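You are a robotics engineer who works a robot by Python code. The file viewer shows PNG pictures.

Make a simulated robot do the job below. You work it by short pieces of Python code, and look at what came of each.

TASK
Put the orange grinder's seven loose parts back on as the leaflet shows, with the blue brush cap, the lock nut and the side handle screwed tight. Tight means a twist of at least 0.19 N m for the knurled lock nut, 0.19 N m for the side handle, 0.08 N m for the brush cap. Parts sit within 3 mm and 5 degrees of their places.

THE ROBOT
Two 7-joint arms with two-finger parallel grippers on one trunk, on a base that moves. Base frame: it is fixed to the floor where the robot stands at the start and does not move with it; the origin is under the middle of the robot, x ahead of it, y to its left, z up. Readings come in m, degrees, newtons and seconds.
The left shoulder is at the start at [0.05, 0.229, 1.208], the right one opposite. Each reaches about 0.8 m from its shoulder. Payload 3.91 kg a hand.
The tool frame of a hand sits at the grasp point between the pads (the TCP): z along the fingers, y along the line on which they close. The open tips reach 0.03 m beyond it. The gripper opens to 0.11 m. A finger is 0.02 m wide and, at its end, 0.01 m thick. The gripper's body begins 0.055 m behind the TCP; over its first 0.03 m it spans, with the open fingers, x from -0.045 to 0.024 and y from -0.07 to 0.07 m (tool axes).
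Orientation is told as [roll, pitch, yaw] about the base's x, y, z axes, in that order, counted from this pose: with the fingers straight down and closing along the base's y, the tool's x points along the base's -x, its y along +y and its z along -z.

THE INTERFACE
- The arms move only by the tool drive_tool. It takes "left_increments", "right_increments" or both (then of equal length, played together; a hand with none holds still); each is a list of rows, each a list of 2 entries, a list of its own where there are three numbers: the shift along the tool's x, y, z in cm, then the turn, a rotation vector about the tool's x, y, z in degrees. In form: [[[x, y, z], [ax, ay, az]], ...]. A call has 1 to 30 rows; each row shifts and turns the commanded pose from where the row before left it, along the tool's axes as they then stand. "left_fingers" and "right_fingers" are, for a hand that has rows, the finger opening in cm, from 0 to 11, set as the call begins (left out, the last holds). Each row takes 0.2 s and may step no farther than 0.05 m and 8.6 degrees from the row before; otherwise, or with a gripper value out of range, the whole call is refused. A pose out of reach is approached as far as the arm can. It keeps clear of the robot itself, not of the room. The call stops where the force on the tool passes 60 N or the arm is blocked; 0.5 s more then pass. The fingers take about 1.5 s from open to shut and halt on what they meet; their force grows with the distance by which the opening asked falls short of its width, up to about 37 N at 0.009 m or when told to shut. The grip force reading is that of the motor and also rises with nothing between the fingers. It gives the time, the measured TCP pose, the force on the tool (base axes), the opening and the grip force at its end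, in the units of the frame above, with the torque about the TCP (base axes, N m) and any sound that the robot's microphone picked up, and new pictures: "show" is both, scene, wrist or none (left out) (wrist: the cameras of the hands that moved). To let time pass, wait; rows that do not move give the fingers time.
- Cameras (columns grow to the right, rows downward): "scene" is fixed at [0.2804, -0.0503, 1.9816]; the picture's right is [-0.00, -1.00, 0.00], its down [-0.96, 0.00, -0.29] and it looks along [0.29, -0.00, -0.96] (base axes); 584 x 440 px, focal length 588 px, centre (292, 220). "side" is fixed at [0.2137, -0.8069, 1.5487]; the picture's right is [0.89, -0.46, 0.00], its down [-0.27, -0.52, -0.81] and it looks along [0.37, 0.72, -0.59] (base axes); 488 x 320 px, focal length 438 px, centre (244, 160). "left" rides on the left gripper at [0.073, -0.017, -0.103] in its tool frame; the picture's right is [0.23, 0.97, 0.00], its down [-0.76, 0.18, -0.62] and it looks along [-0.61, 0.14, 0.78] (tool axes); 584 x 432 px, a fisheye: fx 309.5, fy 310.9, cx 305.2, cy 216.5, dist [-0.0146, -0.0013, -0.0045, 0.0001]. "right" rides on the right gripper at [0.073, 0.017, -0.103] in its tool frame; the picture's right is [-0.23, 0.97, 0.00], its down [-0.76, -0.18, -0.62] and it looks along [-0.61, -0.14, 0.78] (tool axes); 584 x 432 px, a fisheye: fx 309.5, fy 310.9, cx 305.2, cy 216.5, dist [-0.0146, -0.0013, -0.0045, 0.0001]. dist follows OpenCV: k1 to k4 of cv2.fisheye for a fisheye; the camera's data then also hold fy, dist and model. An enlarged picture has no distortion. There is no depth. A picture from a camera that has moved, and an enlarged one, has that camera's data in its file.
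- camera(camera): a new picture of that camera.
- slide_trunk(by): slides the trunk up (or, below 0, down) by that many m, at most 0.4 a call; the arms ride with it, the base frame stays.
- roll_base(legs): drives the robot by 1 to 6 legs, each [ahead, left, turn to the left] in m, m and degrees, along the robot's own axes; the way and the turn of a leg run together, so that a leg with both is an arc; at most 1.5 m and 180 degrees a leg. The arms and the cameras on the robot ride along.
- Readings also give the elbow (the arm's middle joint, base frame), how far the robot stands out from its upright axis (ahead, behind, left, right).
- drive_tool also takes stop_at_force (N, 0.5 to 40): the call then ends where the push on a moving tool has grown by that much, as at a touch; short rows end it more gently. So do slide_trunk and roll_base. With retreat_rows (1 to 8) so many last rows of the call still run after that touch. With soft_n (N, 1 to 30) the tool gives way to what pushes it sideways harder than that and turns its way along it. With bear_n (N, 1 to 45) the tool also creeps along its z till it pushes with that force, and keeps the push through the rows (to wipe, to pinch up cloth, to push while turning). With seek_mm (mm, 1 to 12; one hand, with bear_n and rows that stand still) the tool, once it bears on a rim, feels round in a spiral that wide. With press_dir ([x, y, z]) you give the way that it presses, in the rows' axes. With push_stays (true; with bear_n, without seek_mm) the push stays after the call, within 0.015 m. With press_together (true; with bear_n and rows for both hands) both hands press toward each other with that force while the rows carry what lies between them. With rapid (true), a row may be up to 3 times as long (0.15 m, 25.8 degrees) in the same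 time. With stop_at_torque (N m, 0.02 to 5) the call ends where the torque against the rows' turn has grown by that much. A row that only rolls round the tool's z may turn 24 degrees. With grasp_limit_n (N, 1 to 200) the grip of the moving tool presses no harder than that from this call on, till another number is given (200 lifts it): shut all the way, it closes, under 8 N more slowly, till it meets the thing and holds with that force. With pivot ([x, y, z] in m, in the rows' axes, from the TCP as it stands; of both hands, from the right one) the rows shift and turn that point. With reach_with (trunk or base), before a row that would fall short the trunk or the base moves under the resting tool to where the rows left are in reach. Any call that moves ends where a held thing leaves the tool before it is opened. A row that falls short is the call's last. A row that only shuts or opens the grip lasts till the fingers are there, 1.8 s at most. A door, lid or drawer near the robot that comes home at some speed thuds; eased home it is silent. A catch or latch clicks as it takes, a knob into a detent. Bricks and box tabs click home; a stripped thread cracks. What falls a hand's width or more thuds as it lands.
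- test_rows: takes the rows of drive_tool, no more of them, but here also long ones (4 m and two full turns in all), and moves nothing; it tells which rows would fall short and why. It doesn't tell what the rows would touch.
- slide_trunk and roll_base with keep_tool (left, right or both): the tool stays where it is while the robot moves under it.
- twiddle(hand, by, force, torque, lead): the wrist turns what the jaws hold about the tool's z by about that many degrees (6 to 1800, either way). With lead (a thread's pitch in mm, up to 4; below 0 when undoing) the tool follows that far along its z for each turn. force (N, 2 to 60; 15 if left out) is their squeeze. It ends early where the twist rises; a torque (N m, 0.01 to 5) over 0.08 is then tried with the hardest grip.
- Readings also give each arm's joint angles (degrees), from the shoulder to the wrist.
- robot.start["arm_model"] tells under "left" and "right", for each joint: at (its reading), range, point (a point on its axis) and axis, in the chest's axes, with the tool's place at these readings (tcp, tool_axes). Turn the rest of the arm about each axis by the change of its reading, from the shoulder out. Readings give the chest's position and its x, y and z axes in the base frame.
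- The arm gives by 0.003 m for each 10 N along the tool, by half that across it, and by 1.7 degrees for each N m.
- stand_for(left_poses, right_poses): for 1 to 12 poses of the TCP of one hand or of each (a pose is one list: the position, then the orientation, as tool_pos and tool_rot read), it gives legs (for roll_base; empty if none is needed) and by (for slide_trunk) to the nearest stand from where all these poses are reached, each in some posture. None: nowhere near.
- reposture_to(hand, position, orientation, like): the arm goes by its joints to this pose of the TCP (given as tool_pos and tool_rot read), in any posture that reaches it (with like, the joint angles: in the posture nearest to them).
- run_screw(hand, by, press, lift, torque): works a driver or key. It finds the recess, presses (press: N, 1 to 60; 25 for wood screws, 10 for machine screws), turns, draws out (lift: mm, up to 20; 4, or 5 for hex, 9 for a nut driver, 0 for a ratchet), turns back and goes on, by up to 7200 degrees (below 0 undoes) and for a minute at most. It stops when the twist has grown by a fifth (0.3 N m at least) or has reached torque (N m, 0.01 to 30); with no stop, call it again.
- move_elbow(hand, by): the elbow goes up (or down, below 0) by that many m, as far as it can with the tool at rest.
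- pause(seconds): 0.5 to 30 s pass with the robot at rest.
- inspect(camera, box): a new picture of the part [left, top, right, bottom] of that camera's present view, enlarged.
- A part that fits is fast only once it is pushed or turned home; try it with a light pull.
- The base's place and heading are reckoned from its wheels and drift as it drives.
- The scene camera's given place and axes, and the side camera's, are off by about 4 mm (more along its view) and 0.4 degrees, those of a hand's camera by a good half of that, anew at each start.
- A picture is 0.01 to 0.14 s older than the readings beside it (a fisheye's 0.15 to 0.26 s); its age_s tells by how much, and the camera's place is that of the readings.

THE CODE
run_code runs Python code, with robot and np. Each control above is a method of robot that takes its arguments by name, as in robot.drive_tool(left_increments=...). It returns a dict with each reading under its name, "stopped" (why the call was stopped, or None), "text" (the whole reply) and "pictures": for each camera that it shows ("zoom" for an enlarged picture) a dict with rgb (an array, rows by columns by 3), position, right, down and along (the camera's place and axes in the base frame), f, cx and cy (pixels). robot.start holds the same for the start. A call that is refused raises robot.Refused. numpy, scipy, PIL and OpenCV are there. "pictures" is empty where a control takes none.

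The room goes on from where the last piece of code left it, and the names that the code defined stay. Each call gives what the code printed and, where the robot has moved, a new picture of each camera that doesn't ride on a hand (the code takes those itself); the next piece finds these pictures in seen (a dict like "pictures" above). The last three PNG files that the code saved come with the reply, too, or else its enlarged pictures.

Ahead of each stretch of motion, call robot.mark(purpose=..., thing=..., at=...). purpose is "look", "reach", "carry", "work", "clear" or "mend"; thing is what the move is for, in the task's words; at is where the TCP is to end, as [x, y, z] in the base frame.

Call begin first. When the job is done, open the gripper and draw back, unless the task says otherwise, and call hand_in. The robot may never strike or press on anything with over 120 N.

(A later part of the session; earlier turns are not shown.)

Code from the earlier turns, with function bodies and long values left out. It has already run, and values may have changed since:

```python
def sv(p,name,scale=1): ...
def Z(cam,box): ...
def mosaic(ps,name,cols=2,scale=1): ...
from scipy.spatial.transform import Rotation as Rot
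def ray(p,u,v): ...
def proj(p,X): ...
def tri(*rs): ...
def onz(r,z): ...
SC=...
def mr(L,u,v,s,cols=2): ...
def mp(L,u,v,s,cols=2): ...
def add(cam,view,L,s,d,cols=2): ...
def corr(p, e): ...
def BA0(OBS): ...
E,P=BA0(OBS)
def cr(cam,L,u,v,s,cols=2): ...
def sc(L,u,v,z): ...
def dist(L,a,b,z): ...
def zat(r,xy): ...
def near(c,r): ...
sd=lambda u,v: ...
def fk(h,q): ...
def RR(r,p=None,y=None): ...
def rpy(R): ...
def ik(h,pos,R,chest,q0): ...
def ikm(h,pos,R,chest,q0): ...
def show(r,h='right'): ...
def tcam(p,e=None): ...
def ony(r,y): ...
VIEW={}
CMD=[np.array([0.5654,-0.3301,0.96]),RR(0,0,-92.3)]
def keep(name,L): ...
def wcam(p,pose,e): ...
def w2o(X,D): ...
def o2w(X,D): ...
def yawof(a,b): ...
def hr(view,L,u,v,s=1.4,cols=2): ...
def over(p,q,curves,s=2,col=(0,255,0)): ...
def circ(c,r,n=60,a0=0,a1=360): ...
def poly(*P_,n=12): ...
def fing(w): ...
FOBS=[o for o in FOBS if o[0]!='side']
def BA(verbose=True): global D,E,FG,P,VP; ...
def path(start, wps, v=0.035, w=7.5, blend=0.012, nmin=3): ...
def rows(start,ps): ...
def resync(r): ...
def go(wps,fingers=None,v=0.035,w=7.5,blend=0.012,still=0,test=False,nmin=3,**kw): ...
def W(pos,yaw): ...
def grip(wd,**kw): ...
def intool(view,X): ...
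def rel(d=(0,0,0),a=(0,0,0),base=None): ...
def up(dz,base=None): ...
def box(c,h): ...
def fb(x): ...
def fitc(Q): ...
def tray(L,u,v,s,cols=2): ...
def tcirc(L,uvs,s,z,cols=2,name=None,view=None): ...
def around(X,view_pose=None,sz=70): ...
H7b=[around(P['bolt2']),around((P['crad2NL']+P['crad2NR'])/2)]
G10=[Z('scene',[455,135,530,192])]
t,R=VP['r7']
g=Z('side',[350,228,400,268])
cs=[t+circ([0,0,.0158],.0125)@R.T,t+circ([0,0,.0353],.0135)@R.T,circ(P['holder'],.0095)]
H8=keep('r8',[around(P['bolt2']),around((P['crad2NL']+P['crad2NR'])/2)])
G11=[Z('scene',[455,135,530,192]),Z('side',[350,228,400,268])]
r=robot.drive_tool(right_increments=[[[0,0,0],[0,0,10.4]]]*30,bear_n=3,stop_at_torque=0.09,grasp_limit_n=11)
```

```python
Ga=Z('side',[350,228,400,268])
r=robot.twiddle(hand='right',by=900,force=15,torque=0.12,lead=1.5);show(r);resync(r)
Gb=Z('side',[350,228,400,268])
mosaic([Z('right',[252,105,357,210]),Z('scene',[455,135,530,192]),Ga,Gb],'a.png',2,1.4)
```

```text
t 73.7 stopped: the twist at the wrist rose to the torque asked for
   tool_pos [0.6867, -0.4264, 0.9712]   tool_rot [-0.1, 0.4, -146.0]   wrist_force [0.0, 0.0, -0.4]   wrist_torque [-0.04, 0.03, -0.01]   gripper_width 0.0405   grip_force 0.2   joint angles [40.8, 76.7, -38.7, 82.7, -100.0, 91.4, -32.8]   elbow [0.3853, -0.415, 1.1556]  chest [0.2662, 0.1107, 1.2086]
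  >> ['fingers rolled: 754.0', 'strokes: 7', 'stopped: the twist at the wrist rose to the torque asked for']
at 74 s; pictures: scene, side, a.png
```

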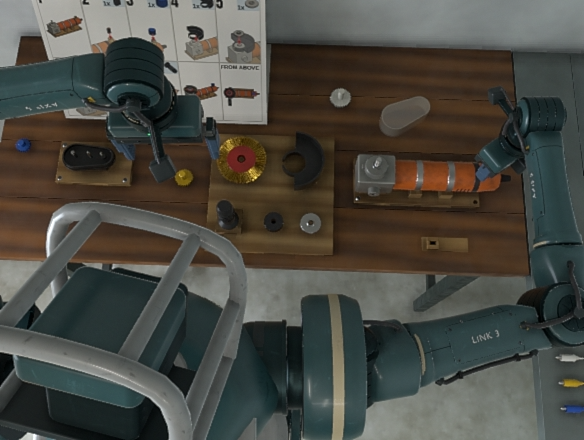

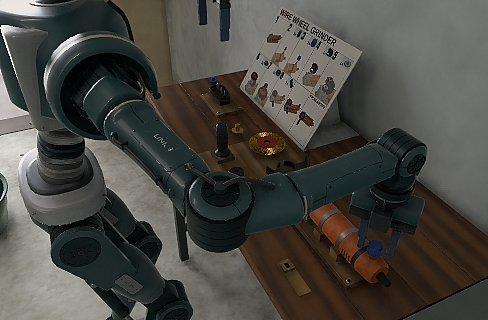

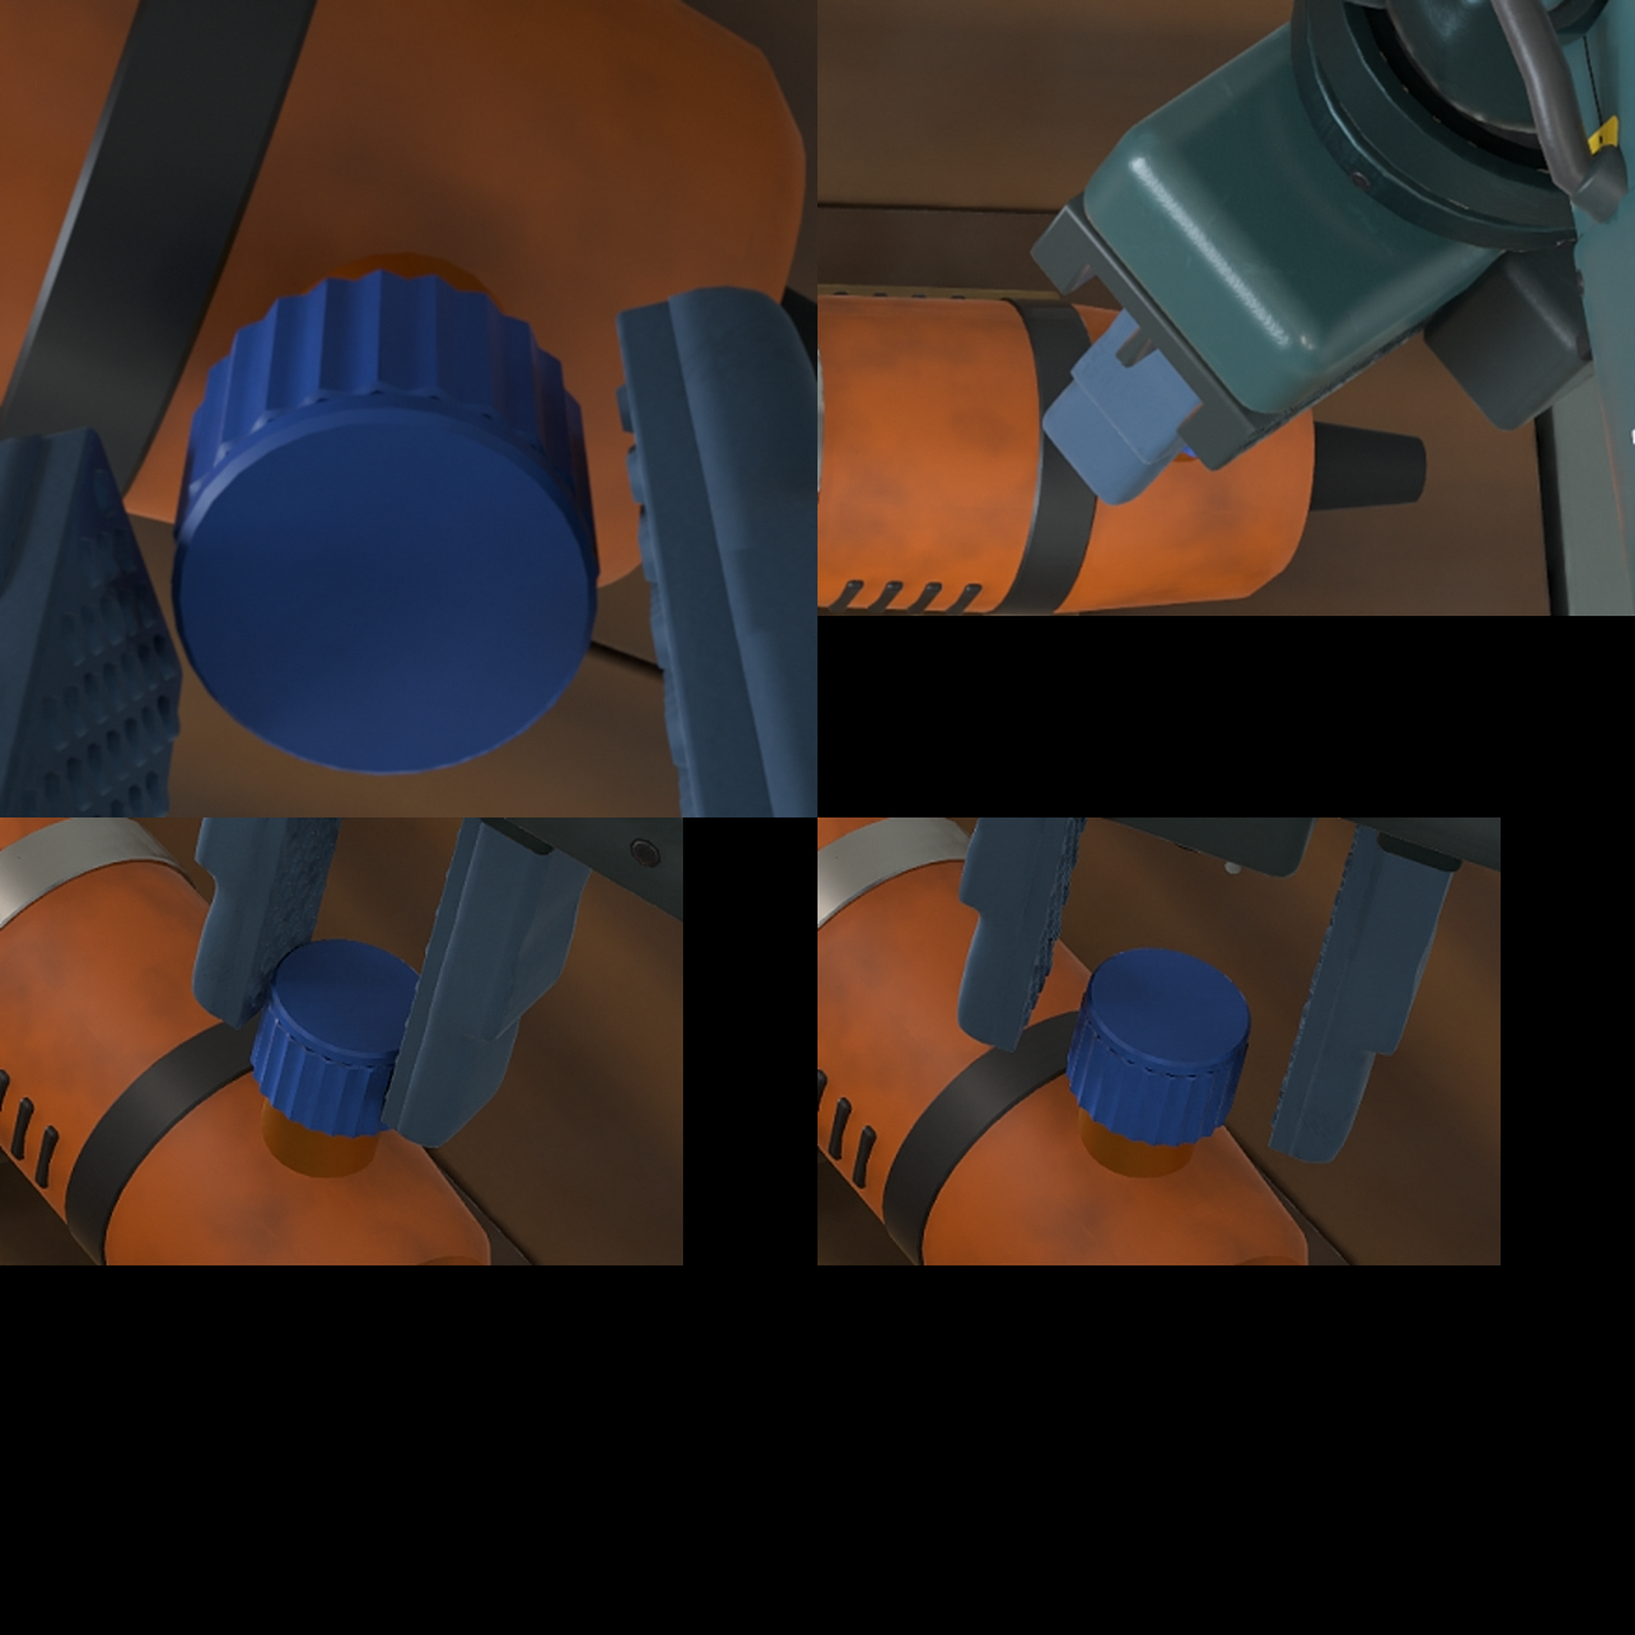

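```python
for k in P: print(k,P[k],end='; ')
def wcirc(cam,L,uvs,s,z,cols=2):
    c,r,e=fitc([onz(cr(cam,L,u,v,s,cols),z) for u,v in uvs]);print('centre',c,'r',r*1000,'err',(e*1000).round(2));return np.r_[c,z],r
print()
gs=Z('scene',[268,127,343,195]);gd=Z('side',[258,142,318,186]);cs_=Z('scene',[345,145,410,200])
zr=(P['gap_far_in'][2]+P['gap_near_in'][2])/2;zt=(P['guard_farTop'][2]+P['guard_nearTop'][2])/2
gc=(P['guard_farTop']+P['guard_nearTop'])/2;print(gc,zr,zt,np.degrees(np.arctan2(*(P['guard_farTop']-P['guard_nearTop'])[1::-1])))
def gmodel(c,yaw):
    c=np.array(c)
    return [circ(c,.0222,60,105+yaw,435+yaw),circ(c,.026,30,0+yaw,180+yaw),circ(c+[0,0,.0195],.0555,50,180+yaw,360+yaw),circ(c+[0,0,.0195],.059,50,180+yaw,360+yaw),circ(c-[0,0,.014],.0222,60,105+yaw,435+yaw)]
M=gmodel([gc[0],gc[1],zr],-2.2)
sp=P['spindle']
M2=[circ(sp,.004),circ([sp[0],sp[1],.9475],.009),circ([sp[0],sp[1],.9435],.0213),circ([sp[0],sp[1],.9285],.0213)]
mosaic([over(gs,corr(gs,E['scene']),M,1.6),over(SC[1],corr(SC[1],E['side']),M,1.9),over(cs_,corr(cs_,E['scene']),M2,1.6),over(SC[3],corr(SC[3],E['side']),M2,1.9)],'a.png')
```

```text
b1 [ 0.5614 -0.323   0.8774]; b2 [ 0.5671 -0.3234  0.877 ]; b3 [ 0.5668 -0.3333  0.8771]; b4 [ 0.5609 -0.3327  0.878 ]; baseNL [ 0.6481 -0.1762  0.8622]; baseNR [ 0.6375 -0.4254  0.8633]; boardFR [ 0.7906 -0.1412  0.8585]; boardNL [0.5515 0.1177 0.8566]; bolt1 [ 0.6554 -0.1855  0.8659]; bolt2 [ 0.6467 -0.4176  0.8651]; brush [ 0.564  -0.3282  0.8774]; cap [ 0.562  -0.38    0.8735]; crad2NL [ 0.6547 -0.3448  0.8846]; crad2NR [ 0.6533 -0.3686  0.8856]; flange [ 0.6036 -0.0889  0.8737]; gap_far_in [ 0.7357 -0.0373  0.8731]; gap_near_in [ 0.7246 -0.0364  0.8728]; guard_farTop [ 0.788  -0.0615  0.8941]; guard_nearBot [ 0.6707 -0.057   0.8708]; guard_nearTop [ 0.6713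 -0.0565  0.8922]; hFL [ 0.6895 -0.421   0.9412]; hFR [ 0.6887 -0.4341  0.9414]; hNL [ 0.6816 -0.4206  0.9412]; hNR [ 0.6812 -0.4336  0.9412]; handle_top [0.6098 0.0708 0.9618]; hblockNR [0.5838 0.0462 0.8703]; holder [ 0.6854 -0.4272  0.9412]; nut [ 0.6068 -0.0166  0.8722]; sidehole [ 0.652  -0.2112  0.8993]; sockFL [ 0.5764 -0.3176  0.8611]; sockFR [ 0.5755 -0.3394  0.861 ]; sockNL [ 0.5527 -0.3168  0.8609]; sockNR [ 0.5518 -0.3384  0.8606]; spbase [ 0.6938 -0.2132  0.9477]; spindle [ 0.6938 -0.2129  0.9741]; trayFL [ 0.5788 -0.3087  0.8537]; trayFR [ 0.5752 -0.3986  0.8537]; trayNL [ 0.5512 -0.3078  0.854 ]; trayNR [ 0.5476 -0.3973  0.8536]; wheel [0.7337 0.0481 0.8848]; 
[ 0.7296 -0.059   0.8931] 0.8729321475852657 0.8931244156876179 -2.481471910538548
at 74 s; pictures: a.png
```

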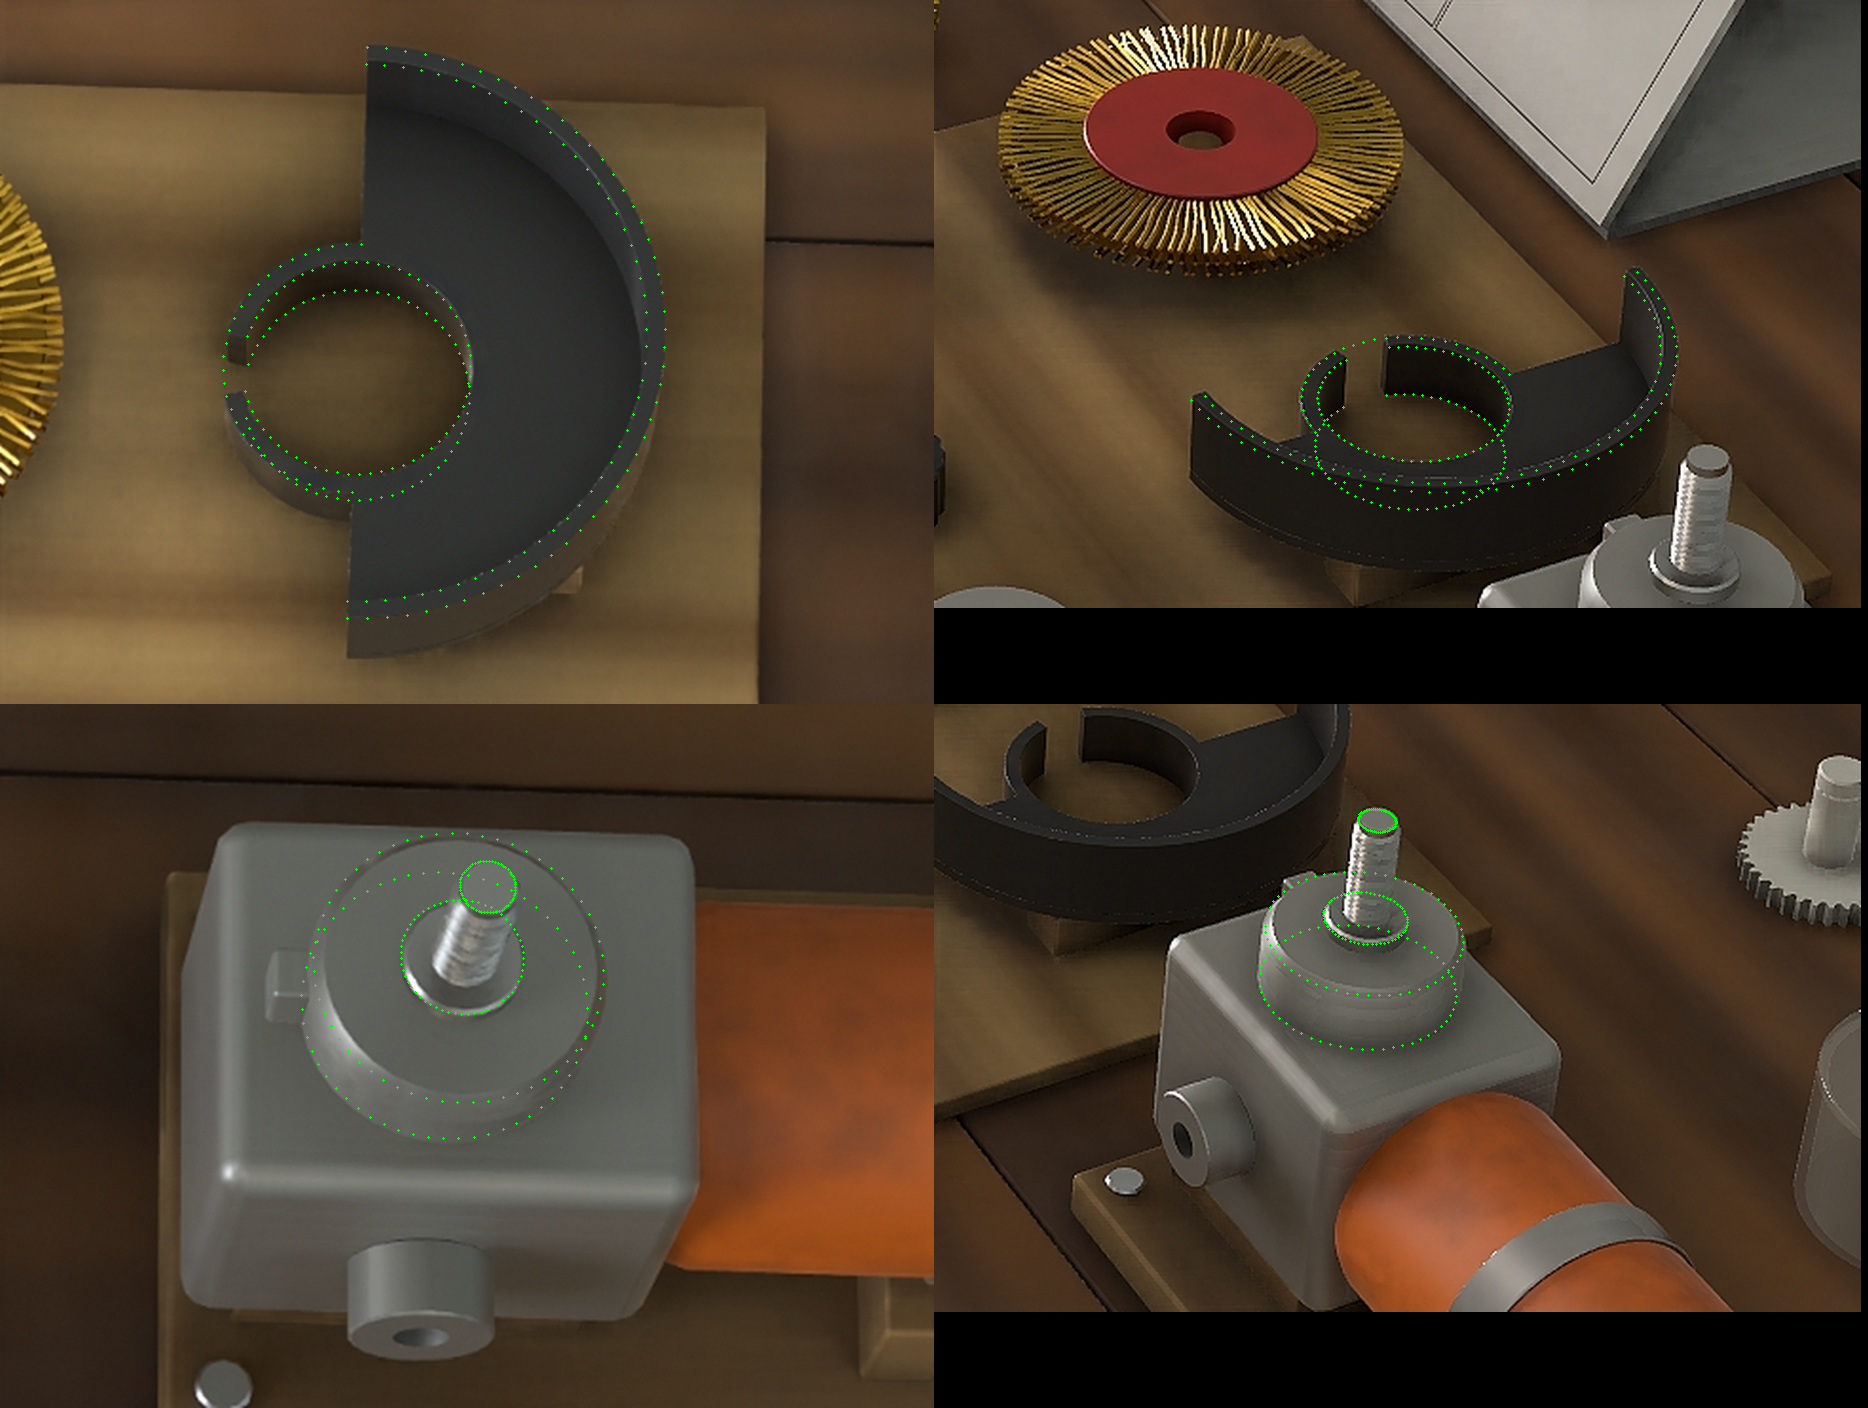

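```python
a=np.radians(270-2.3);gp=np.array([gc[0]+.0568*np.cos(a),gc[1]+.0568*np.sin(a),0.9065])
tg=W(gp,-182.3)
wps=[up(0.06),(np.r_[tg[0][:2],1.035],tg[1]),up(0.04,tg),tg]
Ls=(np.array([0.619,0.1188,1.214]),RR(0,0,0.4))
lrows=rows(Ls,path(Ls,[(np.array([0.56,0.40,1.214]),RR(0,0,25))],v=0.035))
print(len(lrows),robot.test_rows(left_increments=lrows)['text'])
go(wps,test=True)
robot.mark(purpose='reach',thing='guard',at=list(tg[0]))
r=go(wps,fingers=2.6,left=lrows);show(r,'left')
p=robot.camera(camera='right')['pictures']['right']
H9=keep('r9',[around(np.r_[gc[:2],zr],sz=140),Z('right',[255,110,355,210])])
mosaic(H9+[p],'a.png',2,1.4)
```

```text
11 every row is in reach
17 every row is in reach
t 77.4 stopped: None
   tool_pos [0.7267, -0.1167, 0.9042]   tool_rot [-0.1, -0.1, 178.0]   wrist_force [0.2, -0.3, -0.8]   wrist_torque [0.03, -0.01, -0.02]   gripper_width 0.0253   grip_force 0.1   joint angles [61.5, 47.7, -72.5, 99.5, -109.0, 88.9, 51.4]   elbow [0.5155, -0.3309, 1.1073]  chest [0.2662, 0.1108, 1.2083]
  >> ["left joints allow a turn about the tool's z of: [80.0, -270.0]", "right joints allow a turn about the tool's z of: [120.0, -220.0]"]
   read-cmd mm [-2.6782 -1.4157 -2.3   ]
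t 77.4 stopped: None
   tool_pos [0.5603, 0.3992, 1.215]   tool_rot [-0.2, 0.1, 24.9]   wrist_force [-0.1, -0.3, 0.2]   wrist_torque [0.03, 0.01, -0.02]   gripper_width 0.1097   grip_force 0.1   joint angles [120.6, 70.8, -80.8, 124.6, -57.8, 114.0, -93.7]   elbow [0.4156, 0.6306, 1.2706]  chest [0.2662, 0.1108, 1.2083]
  >> ["left joints allow a turn about the tool's z of: [80.0, -270.0]", "right joints allow a turn about the tool's z of: [120.0, -220.0]"]
r9 cmd [ 0.7294 -0.1153  0.9065] [  0.       0.     177.6343] by cam [ 0.7258 -0.1168  0.9048] [ -0.136   -0.102  177.9065]
at 77 s; pictures: scene, side, a.png
```

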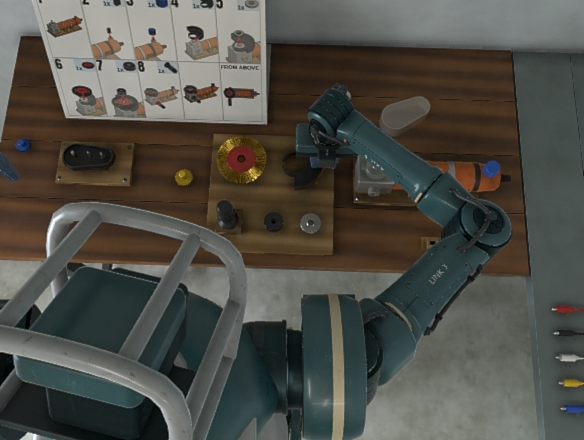

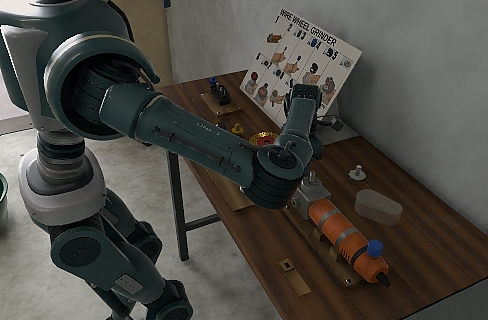

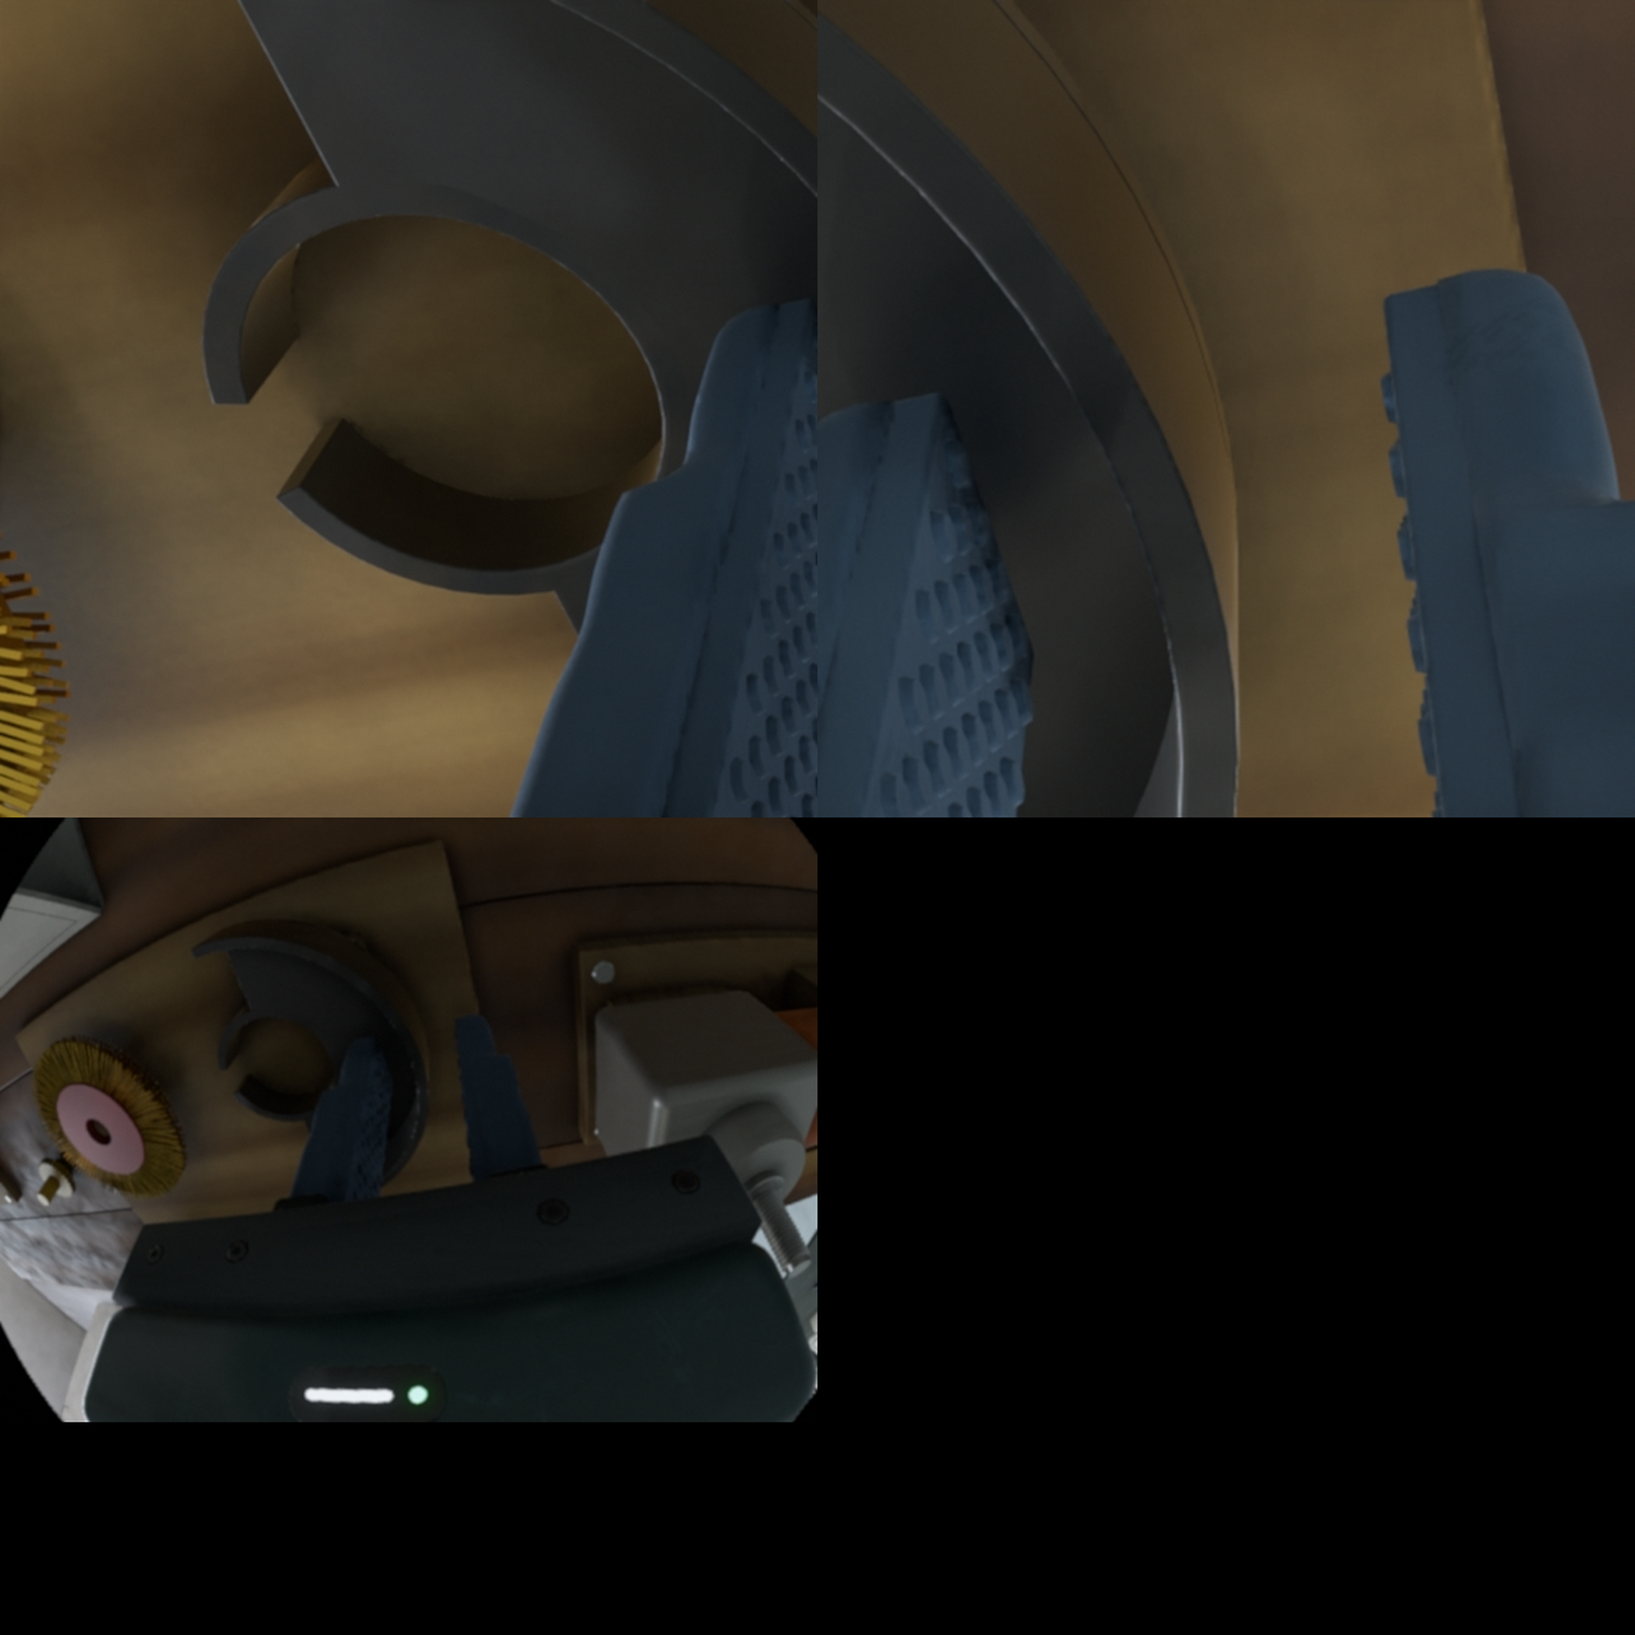

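```python
def sync2(v):
    a,b=VIEW[v]['read'],VIEW[v]['cam']
    CMD[0]=(a[0]+b[0])/2;CMD[1]=Rot.from_matrix([a[1],b[1]]).mean().as_matrix()
sync2('r9')
def bright(p,g=0.6):
    q=dict(p);q['rgb']=(255*(p['rgb']/255.)**g).astype(np.uint8);return q
H9b=[around(P['wheel']),around(P['guard_farTop']),around(P['boardFR']),around(P['spindle'])]
mosaic([bright(h) for h in H9b],'a.png',2,1.4)
```

```text
at 77 s; pictures: a.png
```

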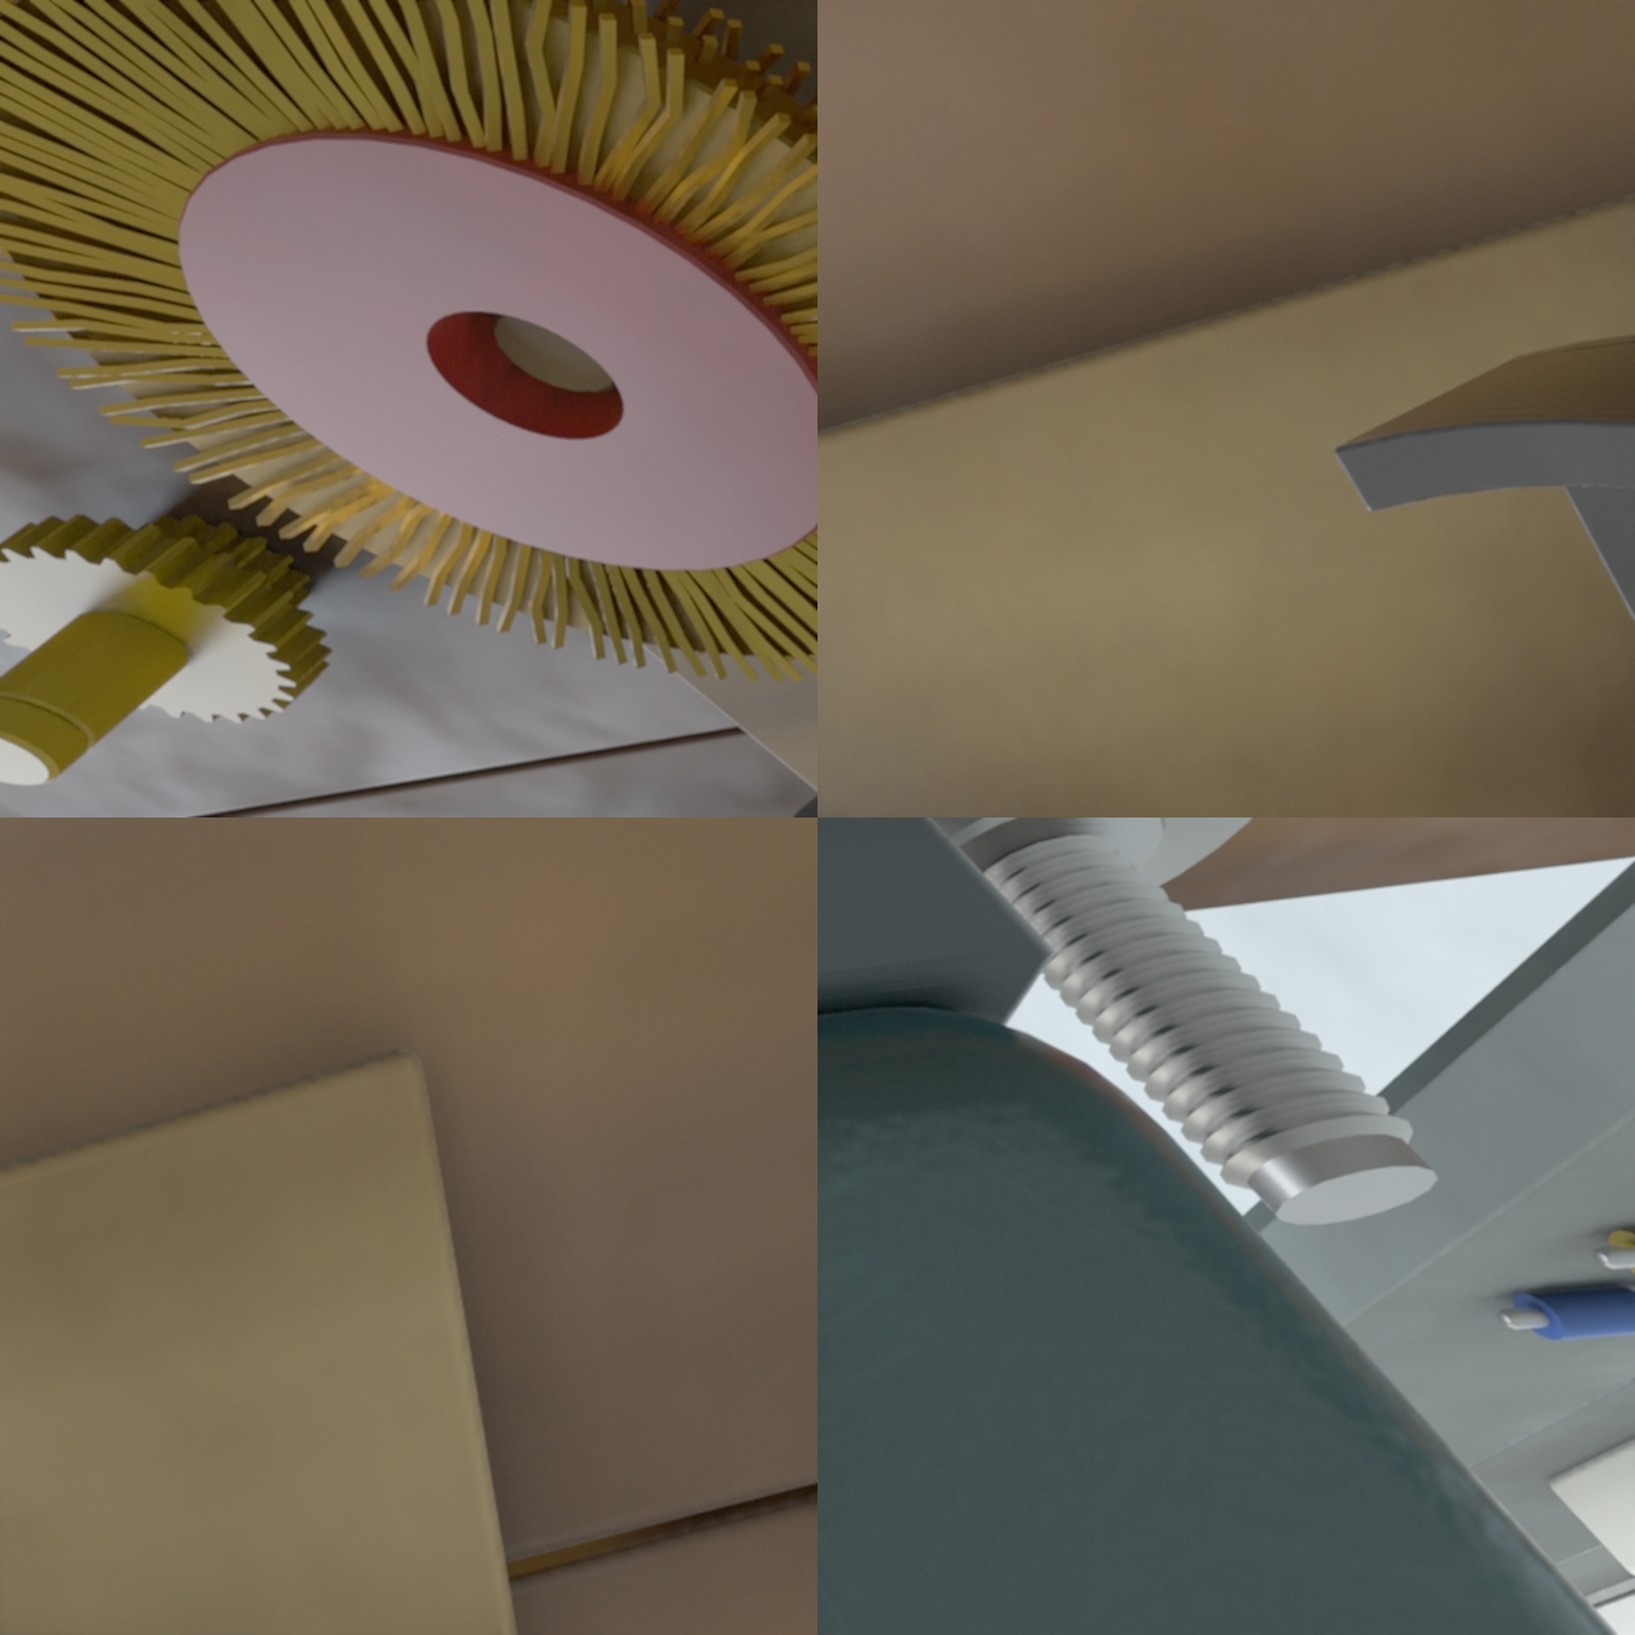

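```python
add('right','r9',H9b,1.4,{'wheel':(525,376),'guard_farTop':(1335,450),'boardFR':(420,1056),'spindle':(1357,1196)})
add('right','r9',H9,1.4,{'gap_far_in':(247,403),'gap_near_in':(299,488)})
FOBS.append(('right','r9')+mp(H9,941,392,1.4)+(1,-.01265));FOBS.append(('right','r9')+mp(H9,1384,297,1.4)+(1,.01265))
BA()
for k in('wheel','spindle','spbase','guard_farTop','guard_nearTop','gap_far_in','gap_near_in','flange','nut','handle_top','sidehole'): print(k,P[k],intool('r9',P[k]))
zr9=np.mean([intool('r9',P[k])[2] for k in('gap_far_in','gap_near_in')])
c9,r9=tcirc(H9,[(247,403),(299,488),(300,243),(400,215),(500,233),(600,297),(662,415),(500,571),(400,553),(241,340)],1.4,zr9)
tcirc(H9,[(820,96),(902,173),(1000,285),(1070,385),(1131,507),(1180,730)],1.4,zr9-.0195)
```

```text
res ['bolt2', 'right', 'r1'] [ 3.1362 -0.9216]
res ['side', 'r1'] [ 0.9254 -2.5494]
res ['side', 'r1'] [2.3397 0.9358]
rms 0.7300672281366037 nfev 5 D [ 1.913   1.5637 -0.0285] FG [0.0098 0.0276 0.0009]
right cam [ 1.6674  0.8618 -0.7623] [-0.057   0.0355  0.1107]
r6 [ 0.6846 -0.4301  0.9976] [ -0.0353   0.05   -32.1291] minus cmd [-1.5532 -2.727   0.6206]
r7 [ 0.6851 -0.4271  0.977 ] [ -0.0071   0.0359 -32.1812] minus cmd [-1.7004 -2.2472  0.133 ]
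r8 [ 0.6853 -0.4285  0.9741] [ -0.0135   0.0676 -32.1366] minus cmd [-3.0247 -2.3575  0.4156]
r9 [ 0.7248 -0.1177  0.9056] [ -0.2169  -0.1106 177.9013] minus cmd [-4.6237 -2.3741 -0.9135]
wheel [0.7337 0.0467 0.8822] [ 0.003  -0.1645  0.024 ]
spindle [ 0.6938 -0.214   0.9732] [-0.0276  0.0971 -0.0679]
spbase [ 0.6937 -0.2144  0.9467] [-0.0276  0.0976 -0.0415]
guard_farTop [ 0.7882 -0.0627  0.8919] [ 0.0614 -0.0572  0.0137]
guard_nearTop [ 0.6713 -0.0577  0.8905] [-0.0556 -0.0579  0.0154]
gap_far_in [ 0.7359 -0.0384  0.8709] [ 0.0083 -0.0795  0.035 ]
gap_near_in [ 0.7244 -0.0378  0.871 ] [-0.0032 -0.0797  0.0349]
flange [ 0.6035 -0.0902  0.8724] [-0.1221 -0.0229  0.0335]
nut [ 0.6067 -0.0179  0.8706] [-0.1216 -0.0952  0.0356]
handle_top [0.6099 0.0698 0.9598] [-0.1218 -0.1833 -0.0533]
sidehole [ 0.6518 -0.2125  0.8985] [-0.0694  0.0974  0.0069]
centre [  2.4127 -57.6162] r 22.65630983481738 err [-0.02  0.13  0.03  0.02  0.03  0.   -0.01 -0.08  0.04 -0.15]
centre [  1.6542 -58.2114] r 55.93327324314076 err [ 0.06 -0.04 -0.08  0.02  0.06 -0.02]
at 77 s; pictures: none, as the robot has not moved
```

```python
r=go([rel([0.0023,-0.0005,0],[0,0,0.2])],fingers=0,grasp_limit_n=30,nmin=1,still=4)
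assert 0.001<r['right_gripper_width']<0.008
sp=P['spindle'];a=np.radians(270-2.2)
tg=W([sp[0]+.0572*np.cos(a),sp[1]+.0572*np.sin(a),0.999],-182.2)
robot.mark(purpose='carry',thing='guard',at=list(up(-0.022,tg)[0]))
r=go([(np.r_[CMD[0][:2],1.05],CMD[1]),(np.r_[tg[0][:2],1.05],tg[1]),tg],v=0.026)
p=robot.camera(camera='right')['pictures']['right']
H10=keep('r10',[around([sp[0],sp[1],0.96],sz=140),around(sp)])
G12=[Z('scene',[335,128,425,196])]
mosaic([bright(h,.7) for h in H10+[p]+G12],'a.png',2,1.4)
```

```text
t 78.9 stopped: None
   tool_pos [0.7299, -0.1138, 0.9057]   tool_rot [-0.1, -0.1, 178.0]   wrist_force [0.0, 0.5, 0.3]   wrist_torque [-0.02, 0.04, 0.0]   gripper_width 0.0037   grip_force 37.2   joint angles [61.7, 47.2, -72.5, 98.9, -109.0, 89.1, 51.3]   elbow [0.5176, -0.3307, 1.1105]  chest [0.2662, 0.1108, 1.2083]
  >> ["right joints allow a turn about the tool's z of: [120.0, -220.0]"]
   read-cmd mm [1.3336 2.528  1.221 ]
t 82.5 stopped: None
   tool_pos [0.6955, -0.2669, 1.0014]   tool_rot [0.0, -0.1, 178.0]   wrist_force [0.2, -0.7, -1.5]   wrist_torque [-0.03, 0.04, 0.02]   gripper_width 0.0037   grip_force 36.9   joint angles [69.5, 72.0, -68.5, 104.0, -95.5, 93.4, 33.0]   elbow [0.4282, -0.4044, 1.1737]  chest [0.2658, 0.1121, 1.2069]
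  >> ["right joints allow a turn about the tool's z of: [140.0, -200.0]"]
   read-cmd mm [2.0396 2.6768 2.4   ]
r10 cmd [ 0.6935 -0.2696  0.999 ] [  0.       0.     177.7715] by cam [ 0.6936 -0.2693  0.9996] [ -0.0177  -0.1052 177.9134]
at 83 s; pictures: scene, side, a.png
```

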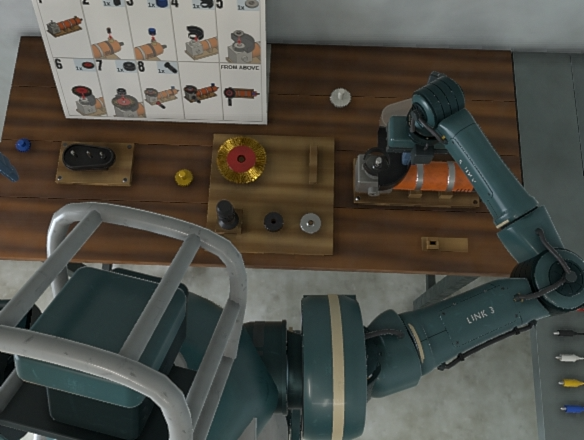

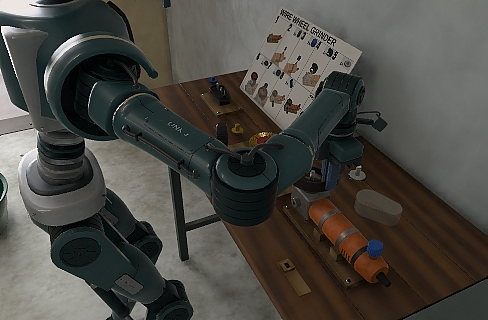

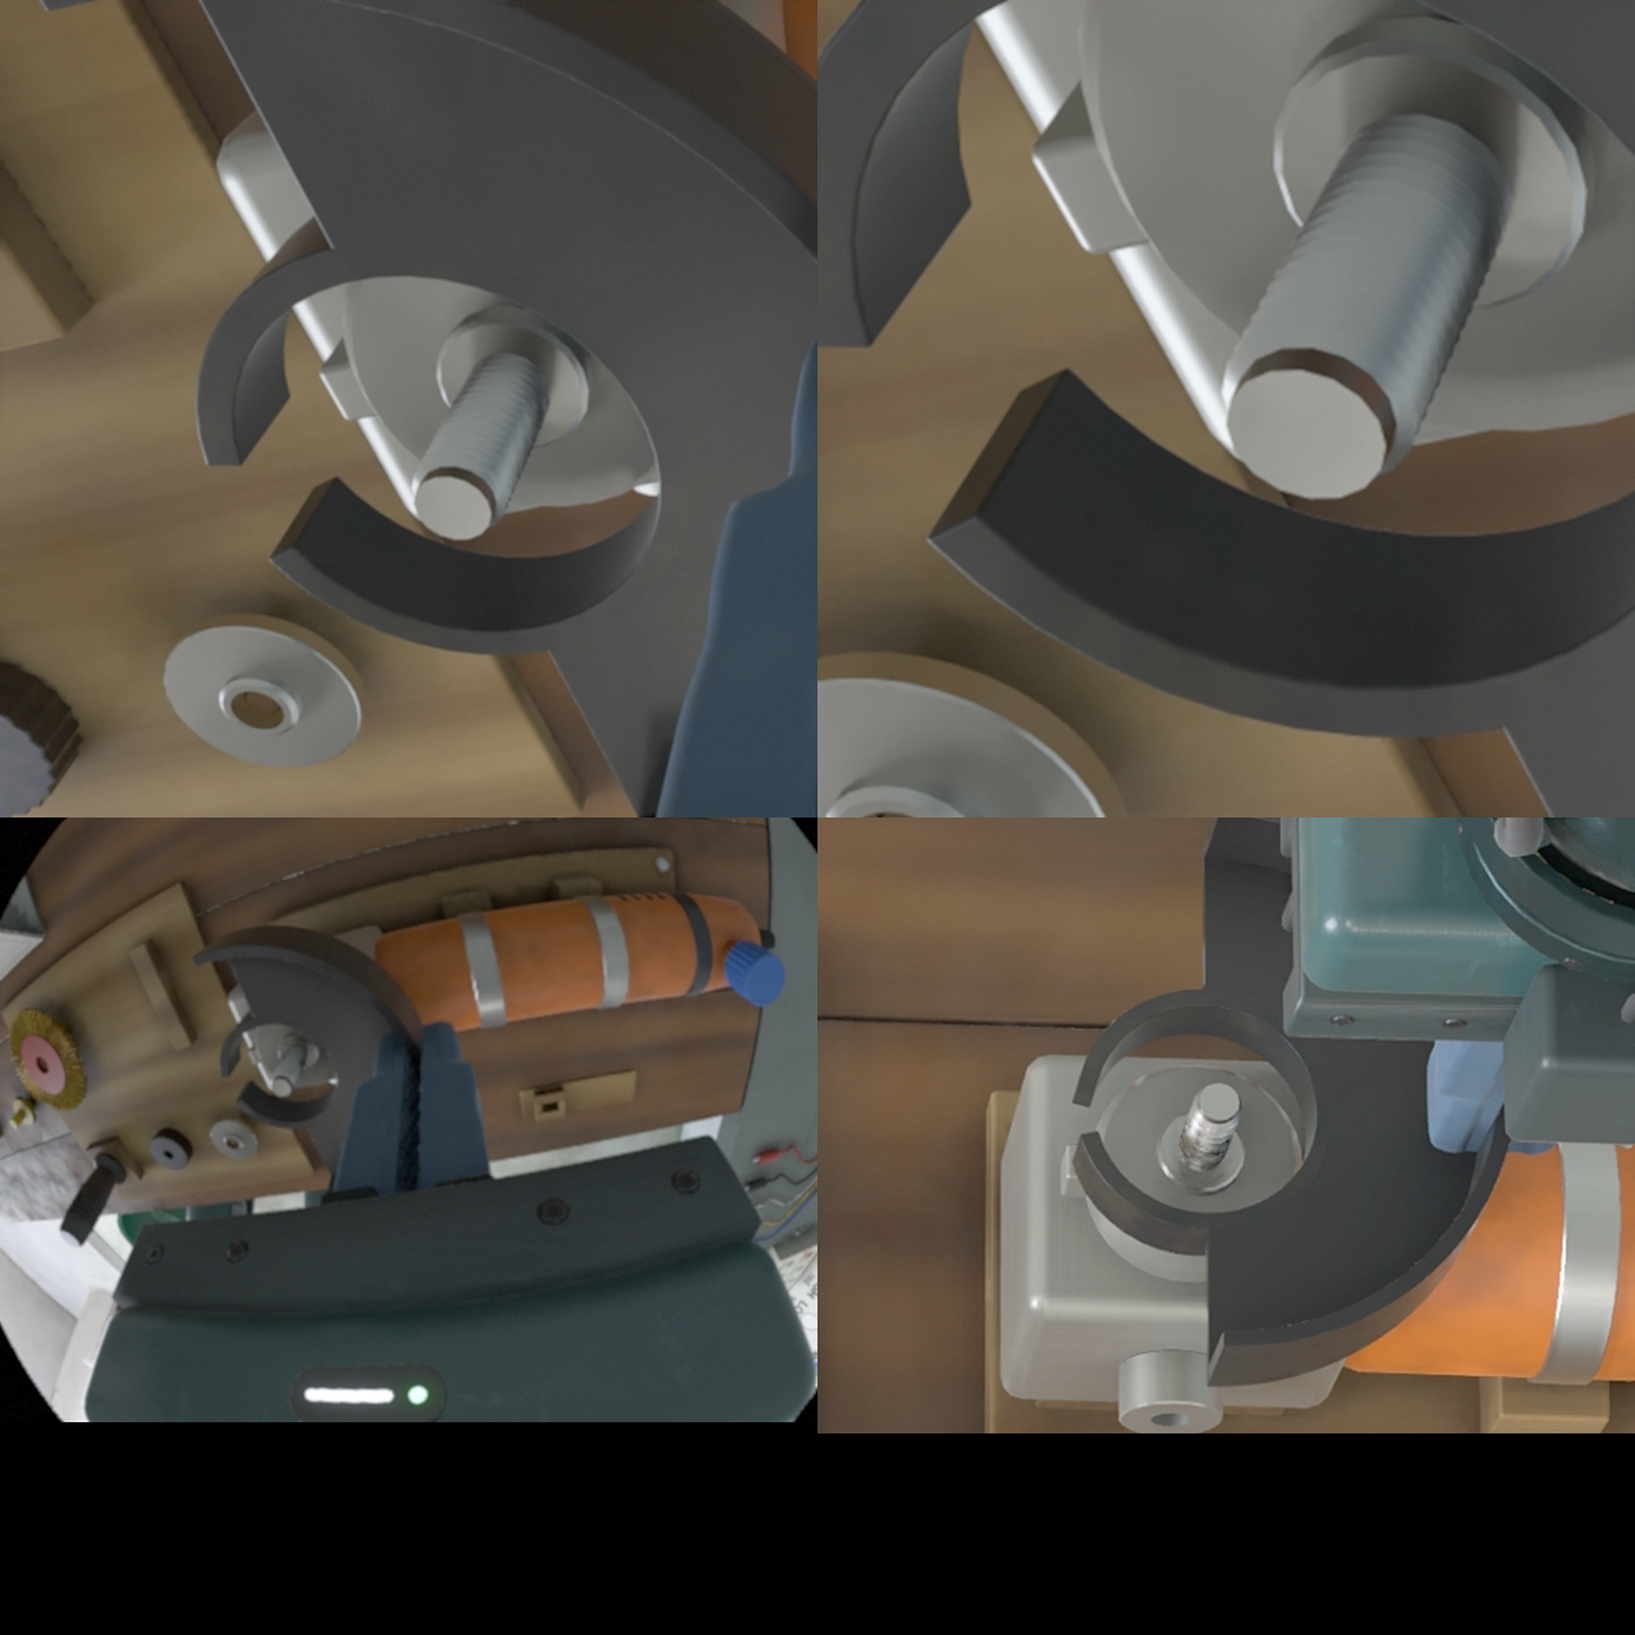

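```python
H10b=[around((P['nut']+P['flange'])/2,sz=90),around(P['handle_top']),around(P['sockNR']+[0.01,-0.015,0],sz=95),around([sp[0]+.059,sp[1]-.002,.984])]
mosaic([bright(h,.8) for h in H10b],'a.png',2,1.4)
G13=[Z('side',[285,150,360,205])];mosaic([bright(G13[0],.7)],'b.png',1,2.5)
```

```text
at 83 s; pictures: a.png, b.png
```

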